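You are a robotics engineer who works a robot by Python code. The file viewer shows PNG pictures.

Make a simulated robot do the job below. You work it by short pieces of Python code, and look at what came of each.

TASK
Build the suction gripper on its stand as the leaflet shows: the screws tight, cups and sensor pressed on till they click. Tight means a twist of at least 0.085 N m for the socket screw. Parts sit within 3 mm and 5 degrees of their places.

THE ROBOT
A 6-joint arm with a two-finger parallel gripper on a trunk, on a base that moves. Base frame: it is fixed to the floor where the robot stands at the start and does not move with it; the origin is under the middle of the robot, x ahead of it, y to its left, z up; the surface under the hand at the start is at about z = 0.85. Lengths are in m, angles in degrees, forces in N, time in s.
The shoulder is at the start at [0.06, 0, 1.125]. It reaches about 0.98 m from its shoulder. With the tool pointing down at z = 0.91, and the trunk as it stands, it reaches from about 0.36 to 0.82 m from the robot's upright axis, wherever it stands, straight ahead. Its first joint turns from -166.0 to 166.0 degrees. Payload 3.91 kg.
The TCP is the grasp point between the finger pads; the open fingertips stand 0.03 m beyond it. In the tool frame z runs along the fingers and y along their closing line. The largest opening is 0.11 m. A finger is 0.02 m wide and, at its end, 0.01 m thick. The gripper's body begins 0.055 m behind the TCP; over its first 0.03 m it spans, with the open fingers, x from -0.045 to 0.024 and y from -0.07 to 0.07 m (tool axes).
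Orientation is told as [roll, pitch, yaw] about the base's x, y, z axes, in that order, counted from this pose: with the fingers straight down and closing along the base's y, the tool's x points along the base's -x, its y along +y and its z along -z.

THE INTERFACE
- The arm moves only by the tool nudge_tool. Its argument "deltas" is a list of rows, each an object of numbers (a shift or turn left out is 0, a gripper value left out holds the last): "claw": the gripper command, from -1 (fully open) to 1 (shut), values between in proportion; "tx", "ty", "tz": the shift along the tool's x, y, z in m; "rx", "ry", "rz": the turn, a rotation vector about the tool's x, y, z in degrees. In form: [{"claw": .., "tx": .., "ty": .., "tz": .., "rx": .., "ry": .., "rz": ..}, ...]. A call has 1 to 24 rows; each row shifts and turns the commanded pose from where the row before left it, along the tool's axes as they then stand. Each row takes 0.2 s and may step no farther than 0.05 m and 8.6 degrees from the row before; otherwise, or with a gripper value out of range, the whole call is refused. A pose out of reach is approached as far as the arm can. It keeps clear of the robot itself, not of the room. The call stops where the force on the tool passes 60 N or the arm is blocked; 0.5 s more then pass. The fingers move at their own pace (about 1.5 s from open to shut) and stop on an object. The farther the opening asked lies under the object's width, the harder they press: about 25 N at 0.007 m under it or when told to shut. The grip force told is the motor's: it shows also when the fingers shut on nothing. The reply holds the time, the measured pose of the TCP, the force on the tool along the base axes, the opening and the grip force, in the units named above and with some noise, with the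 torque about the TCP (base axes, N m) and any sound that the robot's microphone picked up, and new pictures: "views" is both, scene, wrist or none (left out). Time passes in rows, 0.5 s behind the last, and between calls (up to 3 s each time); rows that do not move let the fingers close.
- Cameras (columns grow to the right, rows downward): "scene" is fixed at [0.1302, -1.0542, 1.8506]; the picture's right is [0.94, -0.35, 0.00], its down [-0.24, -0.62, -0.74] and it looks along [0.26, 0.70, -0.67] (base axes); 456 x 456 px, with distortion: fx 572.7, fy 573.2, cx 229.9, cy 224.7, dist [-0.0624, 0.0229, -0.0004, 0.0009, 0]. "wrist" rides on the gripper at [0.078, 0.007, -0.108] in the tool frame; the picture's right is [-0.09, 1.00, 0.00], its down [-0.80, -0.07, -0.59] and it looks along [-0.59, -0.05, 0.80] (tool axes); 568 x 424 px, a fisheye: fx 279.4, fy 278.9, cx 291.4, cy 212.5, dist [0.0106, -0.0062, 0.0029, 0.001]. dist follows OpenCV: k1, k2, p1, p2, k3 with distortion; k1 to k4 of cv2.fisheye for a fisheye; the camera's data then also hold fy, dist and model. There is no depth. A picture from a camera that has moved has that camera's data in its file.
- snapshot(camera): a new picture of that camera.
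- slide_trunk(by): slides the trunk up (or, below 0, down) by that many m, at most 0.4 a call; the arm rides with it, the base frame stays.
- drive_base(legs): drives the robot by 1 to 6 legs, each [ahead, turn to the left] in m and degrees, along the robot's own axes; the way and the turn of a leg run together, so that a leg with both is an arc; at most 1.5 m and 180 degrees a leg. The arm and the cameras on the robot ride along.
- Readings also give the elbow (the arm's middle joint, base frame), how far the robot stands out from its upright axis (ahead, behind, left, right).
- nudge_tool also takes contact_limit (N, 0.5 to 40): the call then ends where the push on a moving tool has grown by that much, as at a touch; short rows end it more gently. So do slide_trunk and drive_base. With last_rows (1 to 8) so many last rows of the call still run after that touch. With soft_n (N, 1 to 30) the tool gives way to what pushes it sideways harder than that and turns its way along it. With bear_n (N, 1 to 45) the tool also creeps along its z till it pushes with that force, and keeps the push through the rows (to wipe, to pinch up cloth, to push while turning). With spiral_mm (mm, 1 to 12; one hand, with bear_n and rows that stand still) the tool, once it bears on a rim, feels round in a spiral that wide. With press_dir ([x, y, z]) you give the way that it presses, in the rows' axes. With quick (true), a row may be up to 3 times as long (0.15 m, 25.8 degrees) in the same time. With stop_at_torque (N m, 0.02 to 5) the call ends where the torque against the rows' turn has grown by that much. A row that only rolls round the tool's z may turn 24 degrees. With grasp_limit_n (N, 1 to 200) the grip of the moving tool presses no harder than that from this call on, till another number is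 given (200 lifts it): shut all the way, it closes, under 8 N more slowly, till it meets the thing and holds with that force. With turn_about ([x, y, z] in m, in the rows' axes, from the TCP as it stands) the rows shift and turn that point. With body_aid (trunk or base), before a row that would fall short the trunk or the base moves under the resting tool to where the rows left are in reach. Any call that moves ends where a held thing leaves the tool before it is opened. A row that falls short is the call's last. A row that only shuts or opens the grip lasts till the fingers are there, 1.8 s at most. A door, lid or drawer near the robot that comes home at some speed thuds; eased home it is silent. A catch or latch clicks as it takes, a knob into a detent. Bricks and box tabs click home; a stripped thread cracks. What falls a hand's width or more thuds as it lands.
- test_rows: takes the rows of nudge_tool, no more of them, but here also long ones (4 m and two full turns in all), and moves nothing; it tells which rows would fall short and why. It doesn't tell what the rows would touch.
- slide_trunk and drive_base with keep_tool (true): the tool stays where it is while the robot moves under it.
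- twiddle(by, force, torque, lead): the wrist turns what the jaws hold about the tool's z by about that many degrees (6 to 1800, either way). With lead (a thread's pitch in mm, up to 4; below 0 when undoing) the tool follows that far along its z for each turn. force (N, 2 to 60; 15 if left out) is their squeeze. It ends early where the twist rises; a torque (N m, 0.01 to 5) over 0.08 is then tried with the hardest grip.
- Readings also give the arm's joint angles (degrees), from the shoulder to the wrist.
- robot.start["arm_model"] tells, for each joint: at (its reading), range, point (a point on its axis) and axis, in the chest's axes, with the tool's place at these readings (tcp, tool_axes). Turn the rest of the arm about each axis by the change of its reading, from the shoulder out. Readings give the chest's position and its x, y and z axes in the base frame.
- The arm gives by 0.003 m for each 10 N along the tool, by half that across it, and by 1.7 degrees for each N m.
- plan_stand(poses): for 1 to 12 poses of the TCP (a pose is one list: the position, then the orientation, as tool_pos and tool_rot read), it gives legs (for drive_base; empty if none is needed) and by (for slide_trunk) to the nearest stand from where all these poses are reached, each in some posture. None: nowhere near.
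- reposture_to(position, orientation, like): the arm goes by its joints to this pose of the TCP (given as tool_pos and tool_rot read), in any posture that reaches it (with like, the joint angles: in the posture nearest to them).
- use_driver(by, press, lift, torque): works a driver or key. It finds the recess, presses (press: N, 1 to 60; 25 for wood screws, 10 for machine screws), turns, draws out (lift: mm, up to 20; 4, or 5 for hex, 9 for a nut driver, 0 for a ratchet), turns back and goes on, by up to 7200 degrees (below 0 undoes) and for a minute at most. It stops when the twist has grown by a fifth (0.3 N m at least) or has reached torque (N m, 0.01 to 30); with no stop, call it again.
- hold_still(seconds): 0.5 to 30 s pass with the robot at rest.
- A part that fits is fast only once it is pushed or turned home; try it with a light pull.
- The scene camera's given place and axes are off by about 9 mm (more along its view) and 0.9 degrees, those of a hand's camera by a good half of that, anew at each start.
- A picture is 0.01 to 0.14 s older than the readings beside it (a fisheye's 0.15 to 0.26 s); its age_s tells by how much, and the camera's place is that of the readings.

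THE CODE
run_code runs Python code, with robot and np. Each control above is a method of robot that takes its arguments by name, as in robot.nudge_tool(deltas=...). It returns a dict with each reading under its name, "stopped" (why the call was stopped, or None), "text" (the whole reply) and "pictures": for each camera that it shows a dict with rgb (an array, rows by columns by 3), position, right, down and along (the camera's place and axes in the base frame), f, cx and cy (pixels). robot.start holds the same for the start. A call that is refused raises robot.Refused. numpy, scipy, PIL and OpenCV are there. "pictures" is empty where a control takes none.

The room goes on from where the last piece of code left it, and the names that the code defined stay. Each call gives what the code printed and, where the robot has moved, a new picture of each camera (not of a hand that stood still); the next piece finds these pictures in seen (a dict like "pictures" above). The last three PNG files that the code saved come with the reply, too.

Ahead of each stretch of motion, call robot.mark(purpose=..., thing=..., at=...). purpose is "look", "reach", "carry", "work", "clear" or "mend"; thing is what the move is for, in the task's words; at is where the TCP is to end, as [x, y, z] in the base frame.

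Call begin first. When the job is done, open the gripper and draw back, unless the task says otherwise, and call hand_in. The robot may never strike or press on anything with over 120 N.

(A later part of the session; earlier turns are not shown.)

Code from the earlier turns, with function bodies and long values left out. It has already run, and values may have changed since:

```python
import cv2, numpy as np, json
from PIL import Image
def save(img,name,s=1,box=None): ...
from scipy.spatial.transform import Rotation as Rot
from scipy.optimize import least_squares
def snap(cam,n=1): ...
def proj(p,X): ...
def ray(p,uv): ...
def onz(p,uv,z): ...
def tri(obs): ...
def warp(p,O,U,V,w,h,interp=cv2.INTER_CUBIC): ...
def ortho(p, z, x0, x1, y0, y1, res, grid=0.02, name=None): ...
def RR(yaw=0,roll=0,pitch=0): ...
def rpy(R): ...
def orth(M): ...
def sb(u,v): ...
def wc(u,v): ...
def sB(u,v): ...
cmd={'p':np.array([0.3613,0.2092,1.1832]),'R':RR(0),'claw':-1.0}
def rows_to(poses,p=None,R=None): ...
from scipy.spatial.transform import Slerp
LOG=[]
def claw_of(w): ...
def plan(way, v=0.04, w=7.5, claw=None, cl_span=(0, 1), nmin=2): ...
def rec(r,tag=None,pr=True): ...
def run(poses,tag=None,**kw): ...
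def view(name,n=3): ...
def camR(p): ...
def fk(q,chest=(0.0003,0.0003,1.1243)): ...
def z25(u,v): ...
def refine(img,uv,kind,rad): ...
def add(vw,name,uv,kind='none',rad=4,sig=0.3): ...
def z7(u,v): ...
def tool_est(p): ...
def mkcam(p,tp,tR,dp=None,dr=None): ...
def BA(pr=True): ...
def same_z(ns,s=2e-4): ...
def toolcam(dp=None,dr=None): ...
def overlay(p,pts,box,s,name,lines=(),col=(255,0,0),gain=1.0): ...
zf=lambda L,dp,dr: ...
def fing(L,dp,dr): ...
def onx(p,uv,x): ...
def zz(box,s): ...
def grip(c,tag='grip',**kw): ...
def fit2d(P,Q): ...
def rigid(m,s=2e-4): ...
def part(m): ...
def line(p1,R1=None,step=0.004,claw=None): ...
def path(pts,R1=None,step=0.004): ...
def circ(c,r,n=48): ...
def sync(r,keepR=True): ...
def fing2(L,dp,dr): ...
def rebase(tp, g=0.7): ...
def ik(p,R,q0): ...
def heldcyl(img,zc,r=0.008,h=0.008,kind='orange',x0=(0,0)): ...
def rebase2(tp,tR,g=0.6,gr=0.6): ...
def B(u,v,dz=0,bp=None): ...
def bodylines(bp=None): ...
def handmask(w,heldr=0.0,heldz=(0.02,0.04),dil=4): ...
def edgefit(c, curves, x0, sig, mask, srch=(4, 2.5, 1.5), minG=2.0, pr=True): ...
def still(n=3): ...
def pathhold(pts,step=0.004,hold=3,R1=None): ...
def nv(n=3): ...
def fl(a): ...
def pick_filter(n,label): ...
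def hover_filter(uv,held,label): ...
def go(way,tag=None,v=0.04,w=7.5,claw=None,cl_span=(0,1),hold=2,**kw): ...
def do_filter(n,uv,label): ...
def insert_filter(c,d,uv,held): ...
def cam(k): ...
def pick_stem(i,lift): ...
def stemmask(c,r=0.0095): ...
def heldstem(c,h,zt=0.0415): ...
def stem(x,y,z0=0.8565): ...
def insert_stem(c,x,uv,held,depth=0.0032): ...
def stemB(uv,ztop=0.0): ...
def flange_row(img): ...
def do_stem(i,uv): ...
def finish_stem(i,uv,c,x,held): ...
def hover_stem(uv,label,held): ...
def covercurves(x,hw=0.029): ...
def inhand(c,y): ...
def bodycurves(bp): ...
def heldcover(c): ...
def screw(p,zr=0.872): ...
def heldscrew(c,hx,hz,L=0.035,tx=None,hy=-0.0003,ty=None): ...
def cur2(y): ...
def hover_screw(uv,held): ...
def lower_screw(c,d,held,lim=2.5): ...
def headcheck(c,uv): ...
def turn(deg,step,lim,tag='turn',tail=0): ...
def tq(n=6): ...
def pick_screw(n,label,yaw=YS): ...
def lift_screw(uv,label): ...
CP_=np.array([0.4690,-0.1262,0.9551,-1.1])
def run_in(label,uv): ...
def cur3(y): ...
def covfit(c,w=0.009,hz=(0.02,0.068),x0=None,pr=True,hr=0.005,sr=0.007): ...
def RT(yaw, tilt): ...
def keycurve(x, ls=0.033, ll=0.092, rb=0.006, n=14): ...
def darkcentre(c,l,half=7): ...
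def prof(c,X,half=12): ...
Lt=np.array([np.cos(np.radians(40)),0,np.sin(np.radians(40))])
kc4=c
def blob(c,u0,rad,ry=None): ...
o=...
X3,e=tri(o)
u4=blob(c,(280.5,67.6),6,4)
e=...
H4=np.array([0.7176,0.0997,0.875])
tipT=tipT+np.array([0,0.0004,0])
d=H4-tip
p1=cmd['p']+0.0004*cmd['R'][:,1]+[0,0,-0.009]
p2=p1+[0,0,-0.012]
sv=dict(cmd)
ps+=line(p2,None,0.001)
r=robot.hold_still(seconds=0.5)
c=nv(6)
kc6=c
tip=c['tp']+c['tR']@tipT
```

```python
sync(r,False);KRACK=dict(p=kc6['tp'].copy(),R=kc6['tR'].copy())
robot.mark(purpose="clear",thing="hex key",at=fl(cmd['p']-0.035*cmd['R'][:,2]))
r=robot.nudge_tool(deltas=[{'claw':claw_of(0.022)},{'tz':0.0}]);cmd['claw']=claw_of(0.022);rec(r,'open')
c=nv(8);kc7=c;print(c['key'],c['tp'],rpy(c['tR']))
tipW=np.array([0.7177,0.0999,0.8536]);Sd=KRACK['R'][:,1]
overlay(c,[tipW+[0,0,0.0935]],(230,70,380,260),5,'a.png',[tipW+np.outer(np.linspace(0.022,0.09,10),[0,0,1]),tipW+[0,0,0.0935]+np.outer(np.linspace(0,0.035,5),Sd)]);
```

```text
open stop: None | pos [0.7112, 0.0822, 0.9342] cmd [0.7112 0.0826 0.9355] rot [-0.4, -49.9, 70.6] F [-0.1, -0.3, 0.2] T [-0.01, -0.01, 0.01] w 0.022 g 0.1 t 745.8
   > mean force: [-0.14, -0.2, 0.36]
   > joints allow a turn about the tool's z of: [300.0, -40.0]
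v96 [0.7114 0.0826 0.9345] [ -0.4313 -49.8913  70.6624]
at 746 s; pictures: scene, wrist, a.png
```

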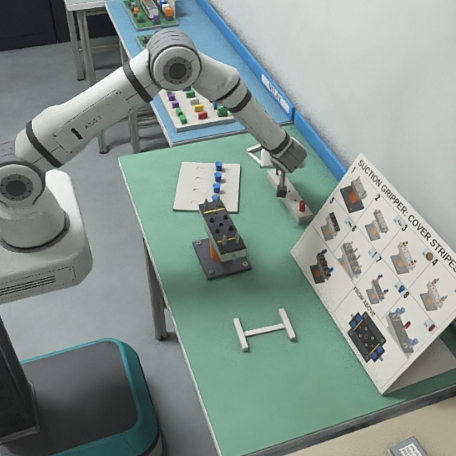

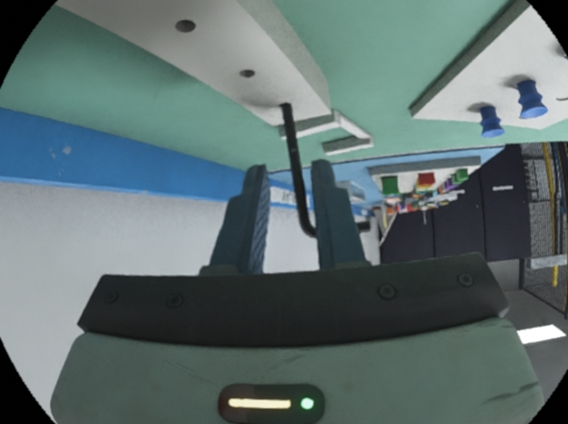

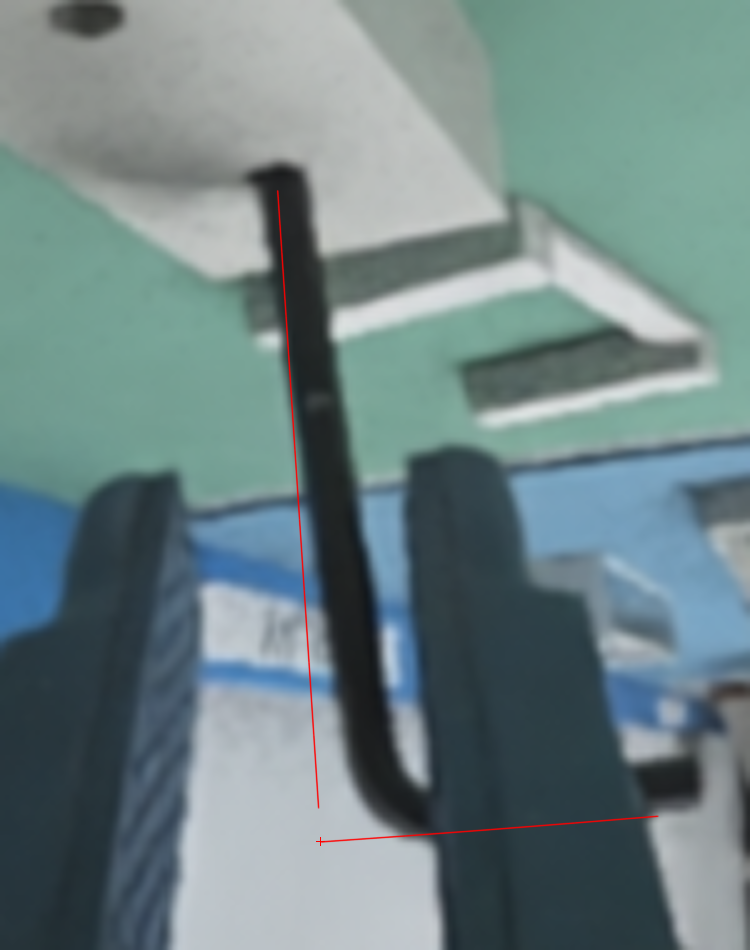

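```python
c=kc7;Sh=Sd.copy();Sh[2]=0;Sh/=np.linalg.norm(Sh);Z=np.array([0,0,1.])
def kline(y,t): return tipW+y[0]*Sh+np.outer(t,np.cos(np.radians(y[1]))*Z+np.sin(np.radians(y[1]))*Sh)
y=np.array([-0.0008,4.0]);t=np.linspace(0.025,0.082,50)
for it in range(2):
    E,N,W=darkcentre(c,kline(y,t),8);ok=~np.isnan(E[:,0])
    so=least_squares(lambda y:((proj(c,kline(y,t))-E)*N).sum(1)[ok],y,x_scale=[1e-3,1],loss='soft_l1',f_scale=0.3);y=so.x
print('lean',y,ok.sum(),np.sqrt(np.mean(so.fun**2)),np.nanmedian(W))
# same fit on the held key, for the bias
E,N,W=darkcentre(kc6,kline([0,0],np.linspace(0.025,0.05,20)),8);ok=~np.isnan(E[:,0])
print('held',least_squares(lambda y:((proj(kc6,kline(y,np.linspace(0.025,0.05,20)))-E)*N).sum(1)[ok],[0,0],x_scale=[1e-3,1],loss='soft_l1',f_scale=0.3).x,'tool says',np.degrees(np.arcsin(-(kc6['tR']@Lt)@Sh)))
LEAN=y[1];th2=np.degrees(np.arctan2(Sh[1],Sh[0]));print(th2)
Rg=RT(th2,LEAN);ktip=kline(y,[0])[0];kcor=kline(y,[0.0935])[0]
Pg=kcor+0.008*Rg[:,2]+0.0005*Rg[:,1];print('regrip',Pg,Rg[:,2],Rg[:,0])
KP=np.vstack([kline(y,np.linspace(0.02,0.0935,40)),kcor-np.outer(np.linspace(0,0.037,20),Rg[:,0])])
def boxd(P,lo,hi): return np.linalg.norm(np.maximum(0,np.maximum(np.array(lo)-P,P-np.array(hi))),axis=1).min()
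def handd(p,R,w,pts):
    P=(pts-p)@R;d=[]
    for sg in (1,-1):
        Q=P*[1,sg,1];d+=[boxd(Q,[-0.01,w/2,0.005],[0.01,w/2+0.011,0.031]),boxd(Q,[-0.011,w/2,-0.055],[0.011,w/2+0.019,0.005])]
    d.append(boxd(P,[-0.045,-0.07,-0.1],[0.024,0.07,-0.055]));return min(d)
hovg=Pg-0.044*Rg[:,2]
ft=np.array([0,0,0.03]);R0_=cmd['R'];sl=Slerp([0,1],Rot.from_matrix([R0_,Rg]))
p1=cmd['p']-0.033*R0_[:,2];f1=p1+R0_@ft;f2=hovg+Rg@ft
way=[(p1,R0_)]
for u,a,z in ((0.25,0.0,0.957),(0.55,0.35,0.968),(0.85,0.85,0.966)):
    R_=sl(u).as_matrix();f=f1+(f2-f1)*a;f[2]=z;way.append((f-R_@ft,R_))
way.append((hovg,Rg));ps=plan(way,0.02,7.0);q=np.array(r['joint angles'])
for p_,R_,_ in ps:
    q=ik(p_,R_,q);print(fl(p_+R_@ft),np.round(q),round(handd(p_,R_,0.022,KP)-0.003,4),'cam',fl(p_+R_@np.array([0.078,0.007,-0.108])))
```

```text
lean [-0.0012  4.7545] 50 0.1366052637202068 0.0054716970662114645
held [-0.0005  0.1671] tool says 0.30568318293095453
160.34067972370227
regrip [0.712  0.1014 0.9388] [ 0.0781 -0.0279 -0.9966] [ 0.9385 -0.3353  0.0829]
[0.7172, 0.0995, 0.9197] [   7.   53.    0.   89.   71.   52. -131.] 0.003 cam [0.6581, -0.0448, 0.9487]
[0.7125, 0.0863, 0.9297] [   8.   51.    0.   90.   70.   53. -130.] 0.0063 cam [0.6533, -0.058, 0.9587]
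[0.71, 0.0803, 0.9394] [   8.   50.    0.   90.   67.   54. -130.] 0.011 cam [0.6543, -0.065, 0.9704]
[0.7096, 0.0802, 0.9458] [   8.   50.    0.   88.   61.   55. -130.] 0.013 cam [0.6667, -0.0676, 0.9845]
[0.7099, 0.0802, 0.9509] [   7.   49.    0.   85.   56.   56. -130.] 0.0156 cam [0.6797, -0.0683, 0.9979]
[0.7103, 0.0804, 0.9551] [   6.   49.    0.   83.   50.   56. -130.] 0.0181 cam [0.6926, -0.0672, 1.0106]
[0.7104, 0.0806, 0.9585] [   5.   49.    0.   81.   45.   57. -131.] 0.0205 cam [0.7046, -0.0643, 1.0229]
[0.7104, 0.0817, 0.9621] [   4.   49.    0.   80.   41.   58. -132.] 0.0217 cam [0.7161, -0.0589, 1.0353]
[0.7106, 0.0835, 0.9652] [   3.   49.    0.   78.   36.   59. -133.] 0.0227 cam [0.727, -0.0512, 1.0474]
[0.7107, 0.0856, 0.9675] [   2.   49.    0.   77.   31.   59. -135.] 0.0231 cam [0.7369, -0.0417, 1.0584]
[0.7106, 0.0877, 0.9681] [   0.   48.    0.   76.   27.   59. -137.] 0.0224 cam [0.7456, -0.0308, 1.0676]
[0.7104, 0.0898, 0.9674] [  -1.   48.    0.   75.   23.   59. -138.] 0.0206 cam [0.753, -0.0186, 1.0752]
[0.7103, 0.0922, 0.9669] [  -2.   48.    0.   75.   19.   58. -140.] 0.0192 cam [0.7594, -0.0048, 1.0825]
[0.7104, 0.0948, 0.9665] [  -4.   48.    0.   75.   14.   57. -142.] 0.0183 cam [0.7645, 0.0101, 1.0892]
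[0.7106, 0.0972, 0.9662] [  -5.   47.    0.   75.   10.   56. -144.] 0.0179 cam [0.7684, 0.0256, 1.0954]
[0.7109, 0.0991, 0.9656] [  -7.   47.    0.   76.    6.   55. -146.] 0.0175 cam [0.771, 0.0413, 1.1007]
[0.711, 0.1006, 0.9605] [  -8.   47.    0.   77.    2.   53. -147.] 0.0132 cam [0.7718, 0.0571, 1.1004]
[0.7109, 0.1015, 0.9547] [  -9.   47.    0.   78.   -2.   51. -148.] 0.0094 cam [0.7713, 0.0689, 1.0978]
[0.7109, 0.1018, 0.9528] [ -10.   47.    0.   78.   -3.   51. -149.] 0.0086 cam [0.771, 0.0729, 1.0967]
at 746 s; pictures: none, as the robot has not moved
```

```python
robot.mark(purpose="reach",thing="hex key, from behind",at=fl(Pg))
r=run(ps+[ps[-1]]*3,'over key')
c=nv(8);kc8=c;print(c['key'],c['tp'],rpy(c['tR']),rpy(Rg))
print('corner in tool',c['tR'].T@(kcor-c['tp']))
overlay(c,[kcor,H4],(230,110,360,260),6,'a.png',[KP[:40],KP[40:]]);
```

```text
over key stop: None | pos [0.7085, 0.1037, 0.9814] cmd [0.7086 0.1026 0.9827] rot [0.0, 4.4, 159.9] F [0.5, 0.4, 1.1] T [-0.02, -0.01, -0.04] w 0.022 g 0.1 t 750.3
   > mean force: [0.15, -0.45, -0.03]
   > joints allow a turn about the tool's z of: [320.0, -20.0]
v97 [0.7077 0.1032 0.9823] [  0.01     4.4228 159.9179] [  0.       4.7545 160.3407]
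corner in tool [ 0.0012 -0.0003  0.0357]
at 750 s; pictures: scene, wrist, a.png
```

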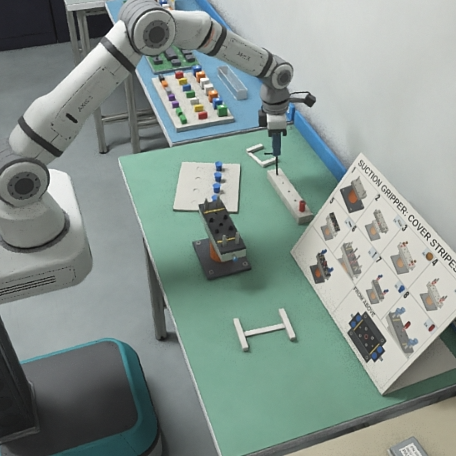

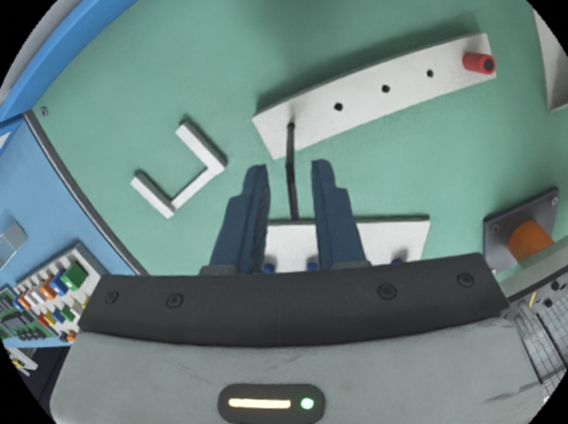

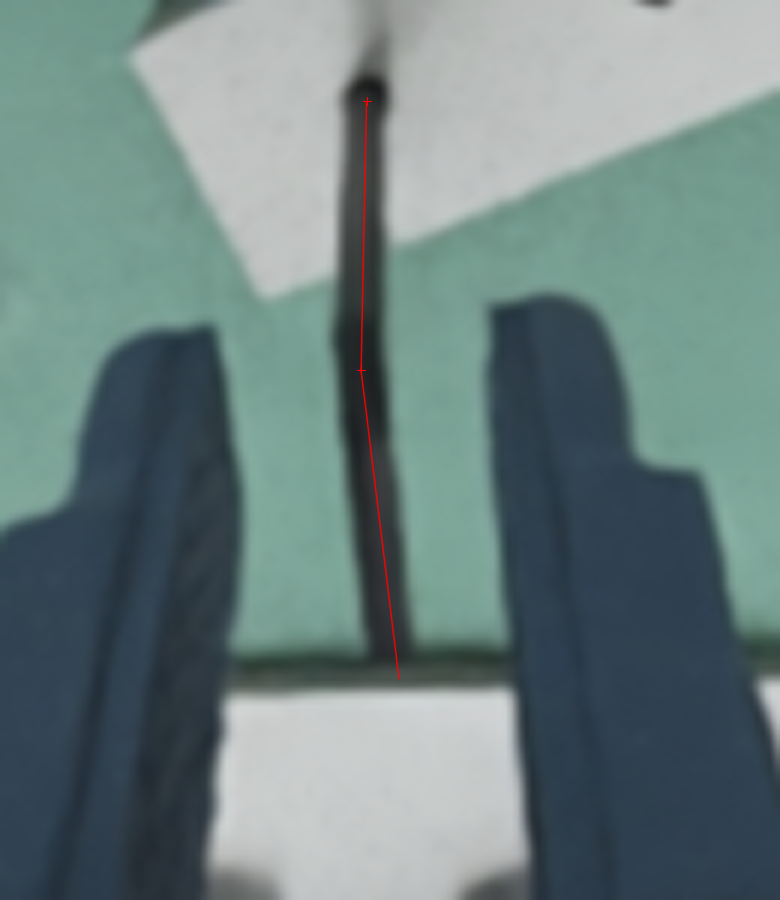

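```python
rebase2(kc8['tp'],kc8['tR'],0.6,0.7)
Rg=RT(160.0,4.85);Pg=kcor+0.009*Rg[:,2]+0.0005*Rg[:,1]
ps=plan([(Pg,Rg)],0.01,5,claw=claw_of(0.013));r=run(ps+[ps[-1]]*2,'down on key')
c=nv(6);kc9=c;print(c['key'],c['tp'],rpy(c['tR']))
print('corner in tool',c['tR'].T@(kcor-c['tp']),'tip',c['tR'].T@(ktip-c['tp']))
overlay(c,[kcor,H4],(230,110,360,280),5,'a.png',[KP[:40],KP[40:]]);
```

```text
down on key stop: None | pos [0.7121, 0.101, 0.937] cmd [0.7121 0.1014 0.9378] rot [0.0, 4.9, 159.9] F [0.3, 0.7, -0.3] T [-0.02, -0.04, -0.02] w 0.0131 g 0.1 t 752.2
   > mean force: [-0.32, -0.22, -0.06]
   > joints allow a turn about the tool's z of: [320.0, -20.0]
v98 [0.7127 0.1018 0.9379] [  0.0139   4.8858 159.8764]
corner in tool [-0.0004  0.0001 -0.009 ] tip [-0.0007  0.      0.0845]
at 752 s; pictures: scene, wrist, a.png
```

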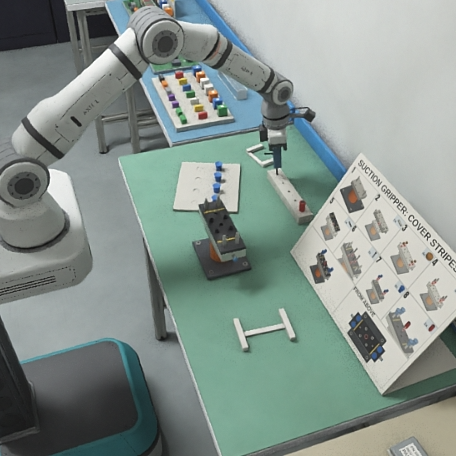

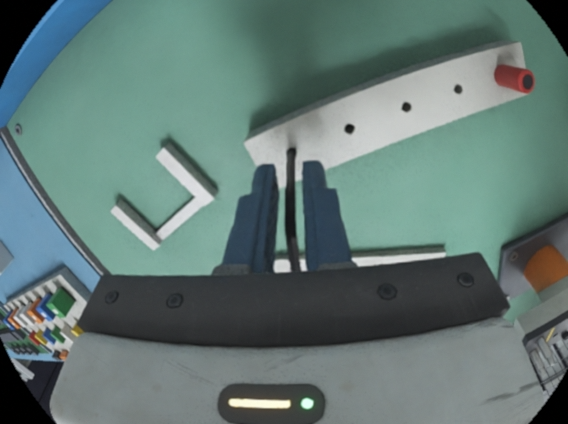

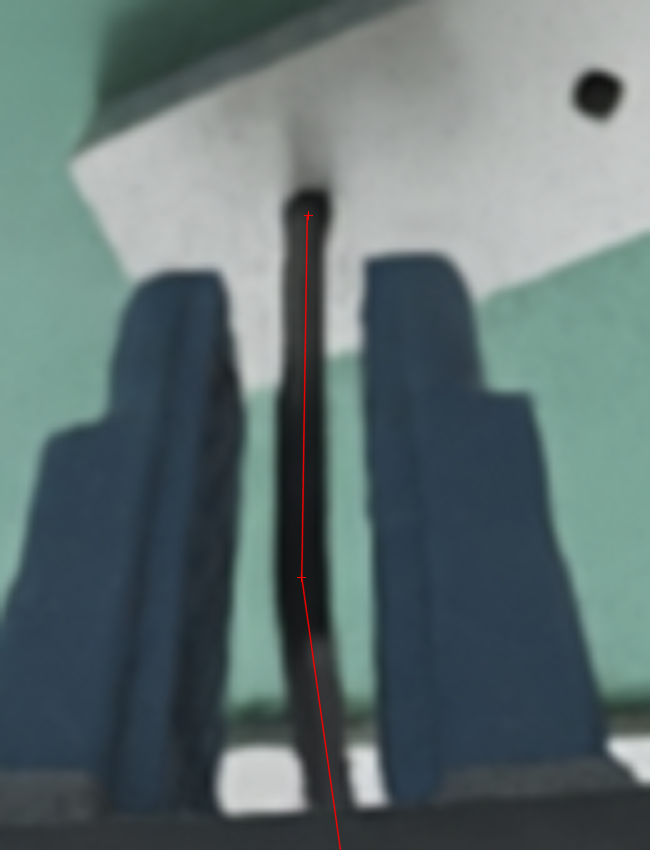

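```python
r=grip(1.0)
c=nv(4);kc10=c;print(c['key'],c['tp'],rpy(c['tR']));KG=dict(p=0.5*(kc9['tp']+c['tp']),R=orth(kc9['tR']+c['tR']))
print('tip in tool',KG['R'].T@(ktip-KG['p']))
robot.mark(purpose="carry",thing="hex key to screw 1",at=[0.4864,-0.107,1.05])
p1=cmd['p']-0.030*cmd['R'][:,2]
ps=plan([(p1,cmd['R'])],0.006,5);r=run(ps+[ps[-1]]*2,'draw out',contact_limit=8)
c=nv(10);kc11=c;print(c['key'],c['tp'],rpy(c['tR']))
tT=np.array([-0.0005,-0.0005,0.0845]);tip=c['tp']+c['tR']@tT
overlay(c,[tip],(265,115,320,175),14,'a.png',[circ(tip,0.0028),np.array([tip,tip-0.05*c['tR'][:,2]])]);
```

```text
grip stop: None | pos [0.7122, 0.101, 0.9369] cmd [0.7121 0.1014 0.9378] rot [0.0, 4.9, 159.9] F [0.1, -0.9, -0.1] T [-0.03, -0.01, 0.02] w 0.0045 g 25.2 t 753.0
   > mean force: [-0.17, 0.06, 0.02]
   > joints allow a turn about the tool's z of: [320.0, -20.0]
v99 [0.7126 0.1018 0.9373] [  0.0321   4.8575 159.8787]
tip in tool [-0.0006 -0.      0.0842]
draw out stop: None | pos [0.71, 0.1028, 0.9671] cmd [0.7097 0.1022 0.9677] rot [0.0, 4.9, 159.9] F [0.0, -0.4, -0.5] T [0.03, 0.0, -0.01] w 0.0045 g 24.5 t 755.2
   > mean force: [-0.1, -0.13, -0.14]
   > joints allow a turn about the tool's z of: [320.0, -20.0]
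v100 [0.7103 0.1028 0.9681] [ -0.0023   4.8998 159.8993]
at 755 s; pictures: scene, wrist, a.png
```

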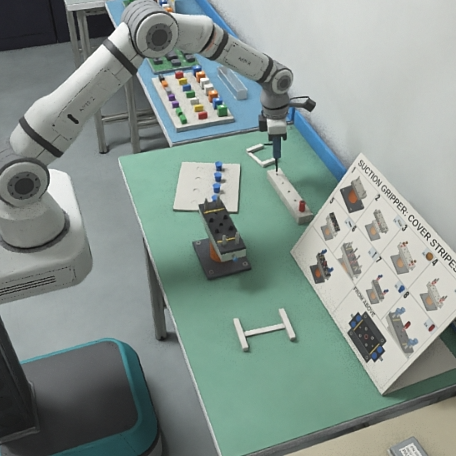

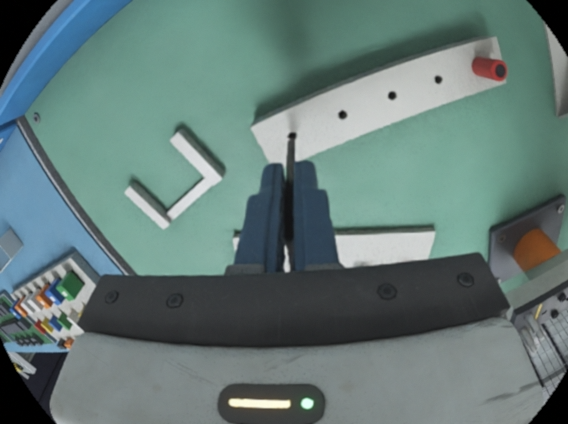

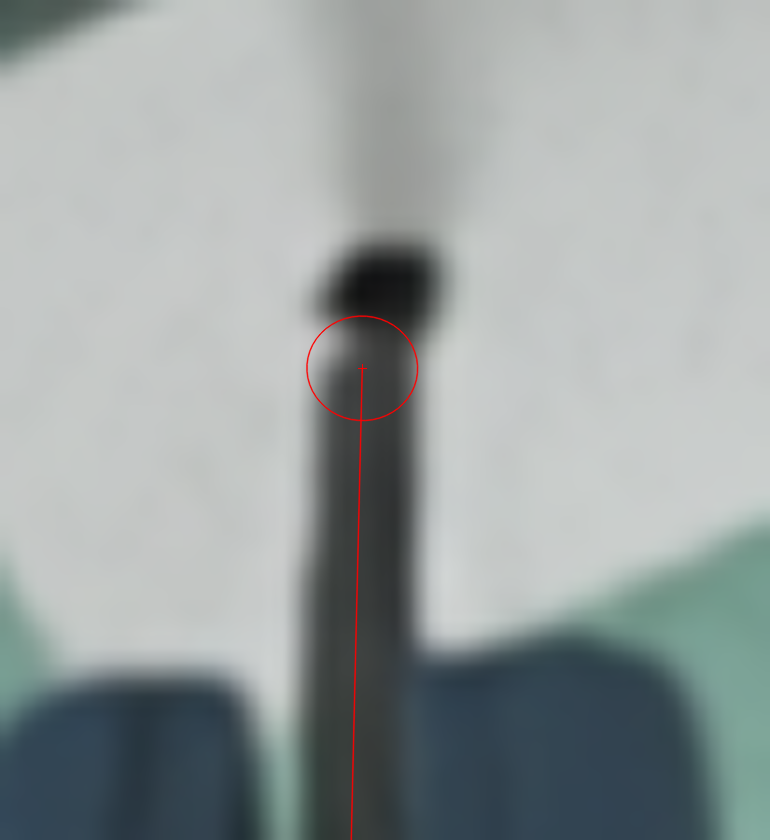

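```python
tT=np.array([-0.0006,-0.0003,0.0843])
SCR={i+1:np.r_[B(u,v)[:2],0.9605] for i,(u,v) in enumerate([(.017,.02),(-.017,-.02),(.017,-.02),(-.017,.02)])};print(SCR)
Rk=RR(90);Ps=SCR[1]+[0,0,0.006]-Rk@tT
robot.mark(purpose="carry",thing="hex key to screw 1",at=fl(Ps))
way=[(cmd['p']+[-0.012,-0.008,0.035],RT(154,3.5)),(np.array([0.60,-0.005,1.075]),RR(122)),(Ps+[0.018,0.014,0.028],RR(94)),(Ps+[0,0,0.008],Rk),(Ps,Rk)]
r=go(way,'key over s1',v=0.035,hold=3)
c=nv(10);kc12=c;print(c['key'],c['tp'],rpy(c['tR']));tip=c['tp']+c['tR']@tT;print('tip',tip)
overlay(c,[tip],(240,90,345,185),8,'a.png',[circ(SCR[i],0.0047) for i in SCR]+[circ(B(0,0,0,CP_),0.005)],gain=2.2);
```

```text
{1: array([ 0.4866, -0.1075,  0.9605]), 2: array([ 0.4516, -0.1466,  0.9605]), 3: array([ 0.4855, -0.1474,  0.9605]), 4: array([ 0.4526, -0.1066,  0.9605])}
key over s1 stop: None | pos [0.4859, -0.1083, 1.0509] cmd [ 0.4863 -0.1081  1.0508] rot [-0.1, 0.2, 89.9] F [0.7, 0.1, 0.1] T [0.0, 0.0, -0.05] w 0.0045 g 25.5 t 758.5
   > mean force: [0.16, -0.14, -0.74]
   > joints allow a turn about the tool's z of: [270.0, -60.0]
v101 [ 0.4861 -0.1079  1.0517] [-0.0785  0.24   89.9576]
tip [ 0.4865 -0.1077  0.9674]
at 759 s; pictures: scene, wrist, a.png
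```

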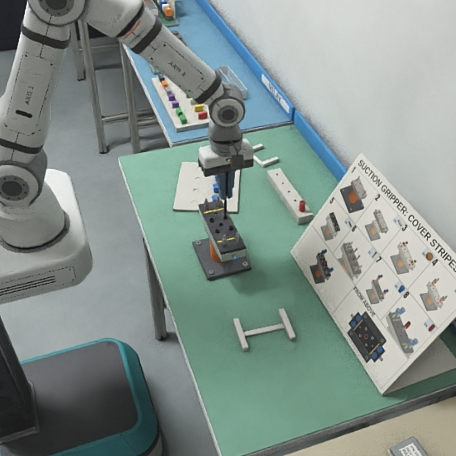

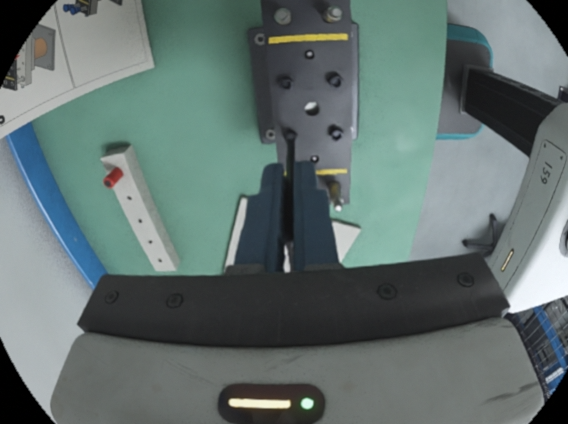

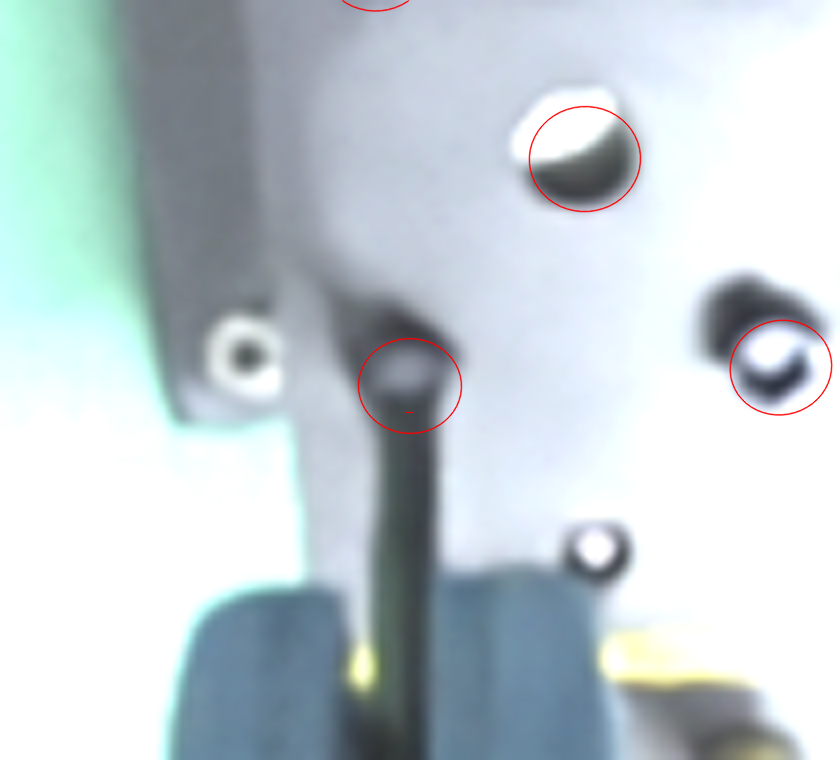

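```python
c=kc12
ortho(c,0.9605,0.435,0.505,-0.175,-0.085,0.0001,0.01,'a.png')
im=ortho(c,0.9551,0.435,0.505,-0.175,-0.085,0.0001,0.01,None);Image.fromarray(np.clip(im*1.5,0,255).astype(np.uint8)).save('b.png')
im=ortho(c,0.9605,0.435,0.505,-0.175,-0.085,0.0001,0.01,None);Image.fromarray(np.clip(im*1.5,0,255).astype(np.uint8)).save('a.png')
```

```text
at 759 s; pictures: b.png, a.png
```

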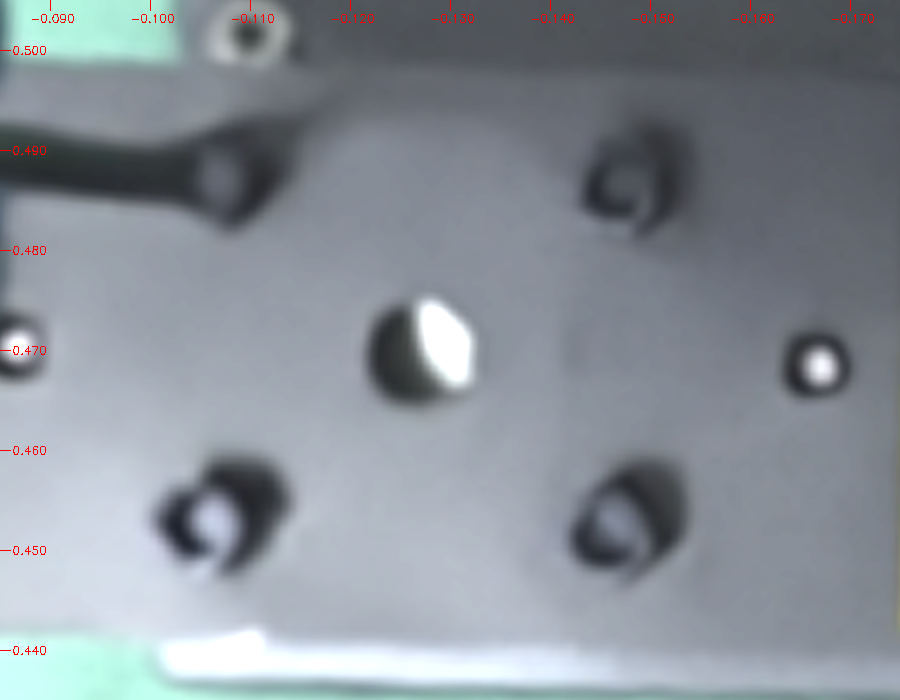

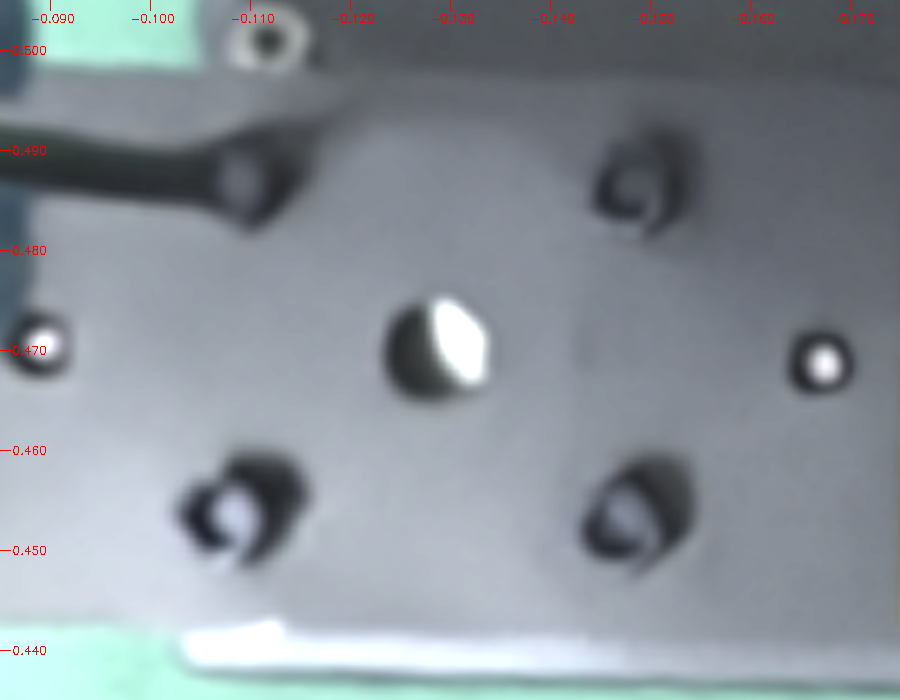

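```python
robot.mark(purpose="work",thing="screw 1, tighten with the hex key",at=fl(SCR[1]+[0,0,-0.002]-Rk@tT))
r=robot.use_driver(by=180,press=10,lift=5,torque=0.14);rec(r,'driver1');print(r['text'])
c=nv(8);print(c['key'],c['tp'],rpy(c['tR']));tip=c['tp']+c['tR']@tT;print('tip',tip)
overlay(c,[tip],(240,90,345,185),8,'a.png',[circ(SCR[i],0.0047) for i in SCR]+[circ(B(0,0,0,CP_),0.005)],gain=1.8);
```

```text
driver1 stop: the twist has grown | pos [0.4869, -0.1074, 1.0403] cmd [ 0.4863 -0.1081  1.0508] rot [-0.5, 1.3, 39.7] F [-0.7, -0.4, 1.3] T [0.07, 0.03, 0.02] w 0.0045 g 25.1 t 778.9
   > turned: 4.0
   > stopped: the twist has grown
clock: 778.9
tool_pos: [0.4869, -0.1074, 1.0403]
tool_rot: [-0.5, 1.3, 39.7]
contact_force: [-0.7, -0.4, 1.3]
wrist_torque: [0.07, 0.03, 0.02]
gripper_width: 0.0045
grip_force: 25.1
joint angles: [13.4, 18.6, 0.0, 118.9, -2.0, 43.0, -51.6]
elbow: [0.22, -0.0347, 1.4902]
trunk travel left (down, up): [-0.55, 0.06]
robot x, y, heading: [-0.003, -0.0006, 0.3]
stands out: [0.543, 0.26, 0.263, 0.263]
chest position: [0.0002, 0.0004, 1.1261]
chest axes: [[1.0, 0.0, 0.0], [0.0, 1.0, -0.0001], [0.0, 0.0001, 1.0]]
turned: 4.0
stopped: the twist has grown
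v102 [ 0.4869 -0.1064  1.0405] [-0.5034  1.3483 39.6822]
tip [ 0.4865 -0.1081  0.9562]
at 779 s; pictures: scene, wrist, a.png
```

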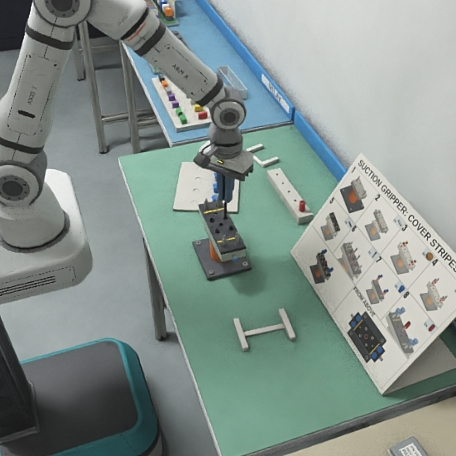

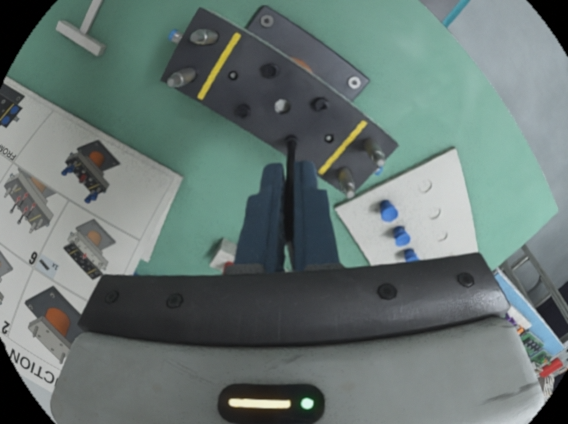

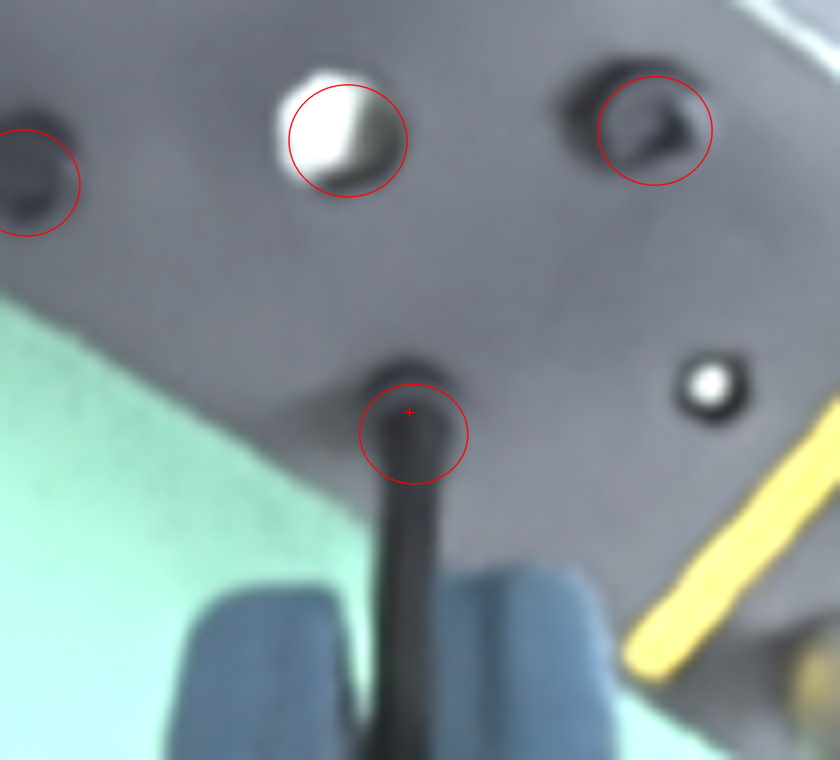

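```python
D1=r
t0=tq(5);sync(r,False);print(cmd['p'],rpy(cmd['R']))
r=robot.nudge_tool(deltas=[{'rz':1.5}]*6,stop_at_torque=0.14);rec(r,'check1')
tq(5)
```

```text
Tz [ 0.04  0.01 -0.02  0.04  0.04] mean [0.026 0.016 0.022] F [-0.418  0.536  0.49 ] w 0.0045
[ 0.4868 -0.1067  1.0408] [-0.4698  1.3428 39.6816]
check1 stop: stopped in row 3: the torque grew by the amount asked; the commanded pose is now the measured one | pos [0.487, -0.1077, 1.0403] cmd [ 0.4868 -0.1067  1.0408] rot [-0.5, 1.2, 37.7] F [0.1, 0.1, 0.2] T [0.0, 0.0, 0.08] w 0.0045 g 24.8 t 782.4
   > joints allow a turn about the tool's z of: [220.0, -120.0]
   > stopped in row 3: the torque grew by the amount asked; the commanded pose is now the measured one
Tz [0.1  0.08 0.08 0.07 0.06] mean [0.052 0.014 0.078] F [-0.684 -0.098  0.456] w 0.0045
at 785 s; pictures: scene, wrist
```

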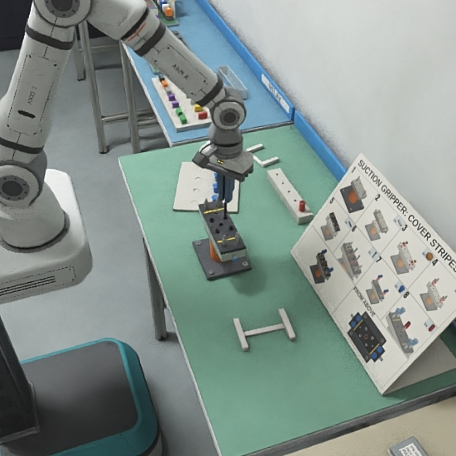

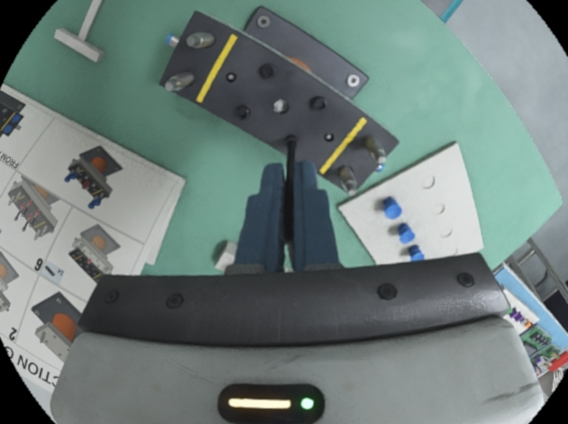

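```python
r=robot.nudge_tool(deltas=[{'rz':0.6}]*2+[{'rz':0}]*2);rec(r,'check1b')
tq(6)
```

```text
check1b stop: None | pos [0.4868, -0.1078, 1.0403] cmd [ 0.4868 -0.1067  1.0408] rot [-0.5, 1.0, 36.5] F [-1.6, -0.9, 1.0] T [-0.01, -0.04, 0.14] w 0.0045 g 25.1 t 785.8
   > mean force: [-0.92, -0.31, 0.71]
   > joints allow a turn about the tool's z of: [220.0, -120.0]
Tz [0.15 0.1  0.16 0.13 0.11 0.12] mean [ 0.0267 -0.0233  0.1283] F [-0.9717 -0.4783  0.4933] w 0.0045
at 789 s; pictures: scene, wrist
```

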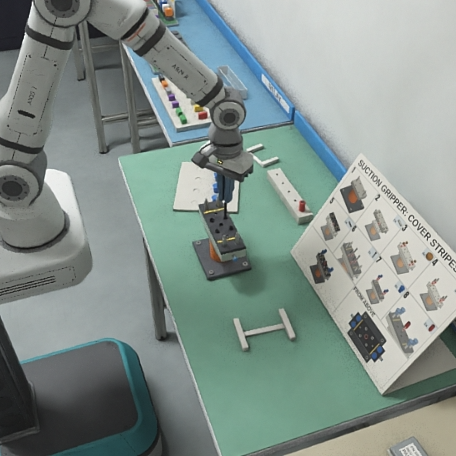

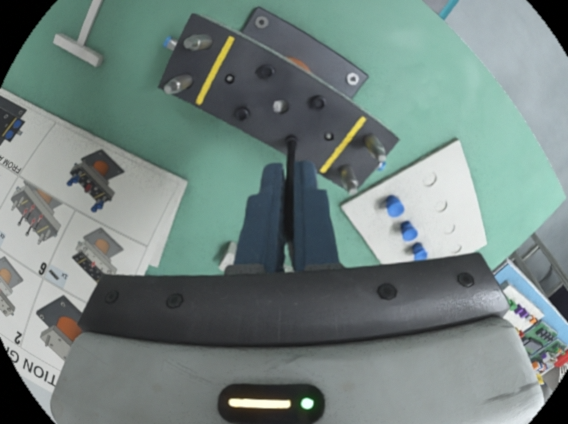

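```python
def keyto(i,yaw=80,back=3.0,dxy=(0,0)):
    sync(LOG[-1]['r'],False);Rk=RR(yaw);Ps=SCR[i]+[dxy[0],dxy[1],0.006]-Rk@tT
    robot.mark(purpose="carry",thing="hex key to screw %d"%i,at=fl(Ps))
    R1=cmd['R']@Rot.from_euler('z',-back,degrees=True).as_matrix();p0=cmd['p'].copy();z=R1[:,2]
    ps=[(p0,R1,None)]+[(p0-z*d,R1,None) for d in (0.002,0.005,0.009)]
    sv=dict(cmd);cmd['p'],cmd['R']=ps[-1][0],R1
    sl=Slerp([0,1],Rot.from_matrix([R1,Rk]));t0=ps[-1][0]+R1@tT;t1=Ps+Rk@tT;way=[]
    for u,zz_ in ((0.15,0.971),(0.5,0.973),(0.9,0.971)):
        R_=sl(u).as_matrix();t=t0+(t1-t0)*u;t[2]=zz_;way.append((t-R_@tT,R_))
    ps+=plan(way+[(Ps,Rk)],0.012,7.5);cmd.update(sv)
    r=run(ps+[ps[-1]]*3,'key over s%d'%i)
    c=nv(10);print(c['key'],c['tp'],rpy(c['tR']));tip=c['tp']+c['tR']@tT;print('tip',tip,'screw',SCR[i])
    a=ortho(c,0.9551,0.435,0.505,-0.175,-0.078,0.00012,0.01,None);b=overlay(c,[tip],(265,115,320,163),12,None,[circ(SCR[i],0.0047)],gain=2.0)
    Image.fromarray(np.clip(a*1.5,0,255).astype(np.uint8)).save('a.png');Image.fromarray(b).save('b.png');return c
for i,(u,v) in enumerate([(.017,.02),(-.017,-.02),(.017,-.02),(-.017,.02)]): SCR[i+1]=np.r_[B(u,v,0,np.array([0.4694,-0.1273,0.955,-1.3]))[:2],0.9605]
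c=keyto(2)
```

```text
key over s2 stop: None | pos [0.4519, -0.1482, 1.0516] cmd [ 0.4516 -0.1474  1.0508] rot [0.2, 0.1, 79.9] F [0.2, 0.8, 0.1] T [0.01, -0.04, 0.0] w 0.0045 g 24.7 t 791.9
   > mean force: [-0.13, 0.09, -0.17]
   > joints allow a turn about the tool's z of: [270.0, -70.0]
v103 [ 0.4518 -0.1476  1.0518] [ 0.2047  0.1297 79.9126]
tip [ 0.4519 -0.1472  0.9675] screw [ 0.452  -0.1469  0.9605]
at 792 s; pictures: scene, wrist, a.png, b.png
```

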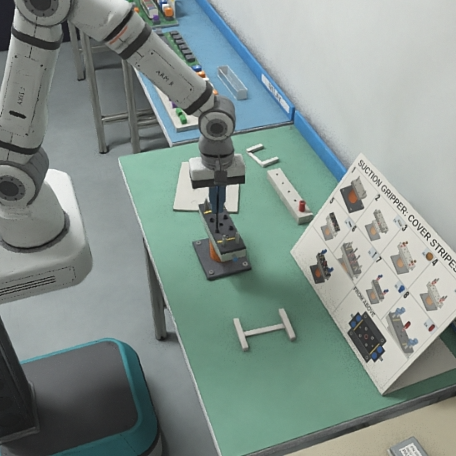

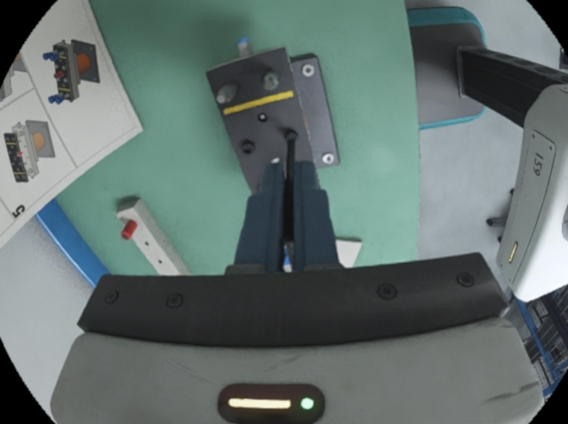

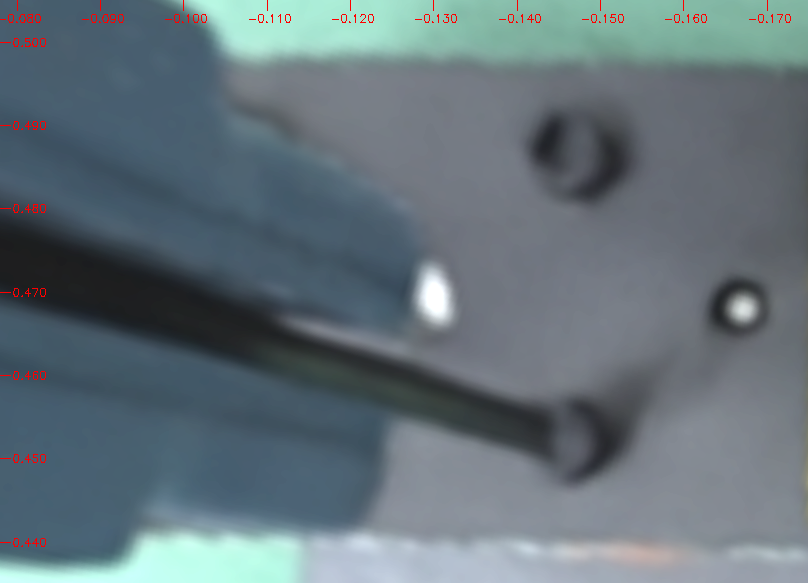

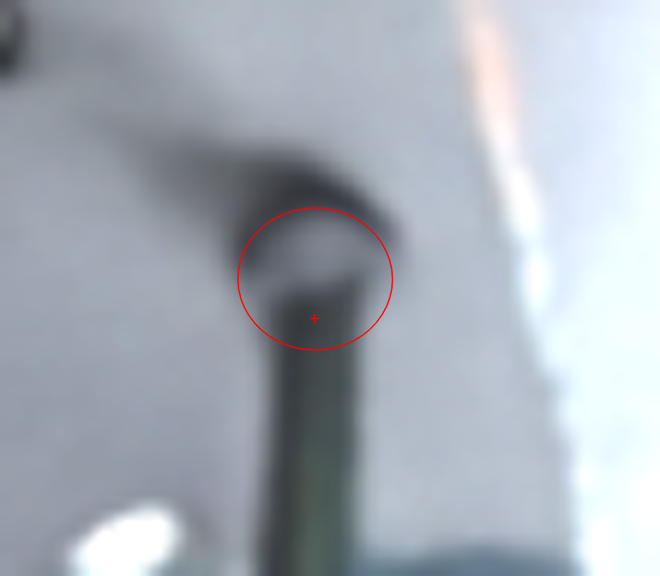

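```python
def drive(i):
    robot.mark(purpose="work",thing="screw %d, tighten with the hex key"%i,at=fl(SCR[i]+[0,0,-0.004+0.0843]))
    r=robot.use_driver(by=180,press=10,lift=5,torque=0.15);rec(r,'driver%d'%i);sync(r,False)
    print('tip',cmd['p']+cmd['R']@tT);return r
r=drive(2);tq(3)
```

```text
driver2 stop: the twist has grown | pos [0.4519, -0.1461, 1.0402] cmd [ 0.4516 -0.1474  1.0508] rot [-0.4, 0.9, 35.1] F [-0.1, 0.5, 0.3] T [0.06, -0.03, 0.09] w 0.0045 g 25.3 t 811.5
   > turned: 5.0
   > stopped: the twist has grown
tip [ 0.4518 -0.1469  0.9565]
Tz [0.08 0.08 0.09] mean [-0.0067  0.0067  0.0833] F [-0.7    -0.2767  0.3933] w 0.0045
at 813 s; pictures: scene, wrist
```

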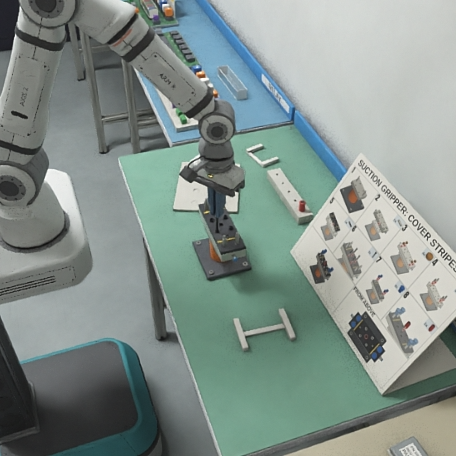

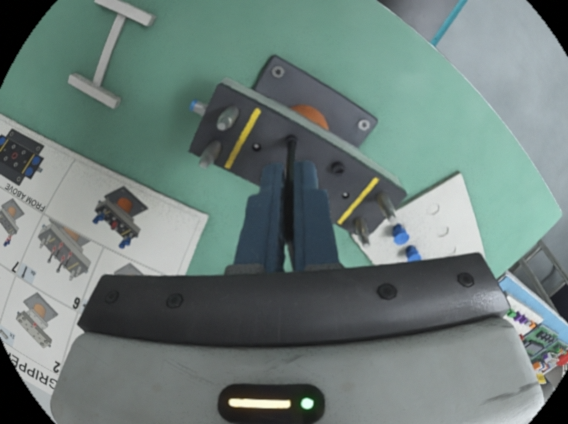

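```python
def lean(deg):
    n=max(1,int(np.ceil(deg/0.8)));r=robot.nudge_tool(deltas=[{'rz':deg/n}]*n+[{'rz':0}]*2);rec(r,'lean');return tq(4)
T2=lean(1.3)
```

```text
lean stop: None | pos [0.4518, -0.1462, 1.0402] cmd [ 0.452  -0.1457  1.0408] rot [-0.3, 0.9, 33.7] F [-0.6, -0.8, 0.9] T [0.02, 0.0, 0.16] w 0.0046 g 25.1 t 813.9
   > mean force: [-0.95, -0.48, 0.23]
   > joints allow a turn about the tool's z of: [220.0, -120.0]
Tz [0.1  0.13 0.14 0.09] mean [ 0.0275 -0.02    0.115 ] F [-0.18   -0.475   0.7375] w 0.0046
at 816 s; pictures: scene, wrist
```

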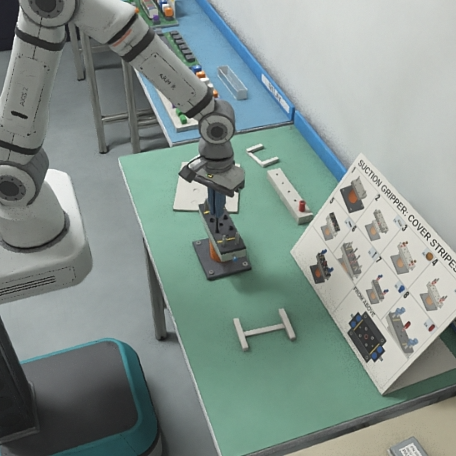

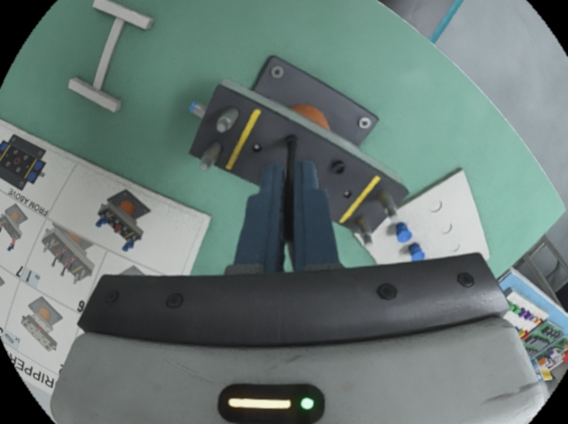

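```python
c=keyto(3)
```

```text
key over s3 stop: None | pos [0.4847, -0.1488, 1.0493] cmd [ 0.4855 -0.1482  1.0508] rot [0.2, 0.2, 79.6] F [0.2, 0.2, 0.4] T [-0.02, 0.05, 0.01] w 0.0047 g 25.1 t 819.0
   > mean force: [-0.07, -0.26, -0.15]
   > joints allow a turn about the tool's z of: [270.0, -70.0]
v104 [ 0.4857 -0.1481  1.0508] [ 0.1996  0.2015 79.6355]
tip [ 0.4858 -0.1478  0.9665] screw [ 0.4859 -0.1477  0.9605]
at 819 s; pictures: scene, wrist, a.png, b.png
```

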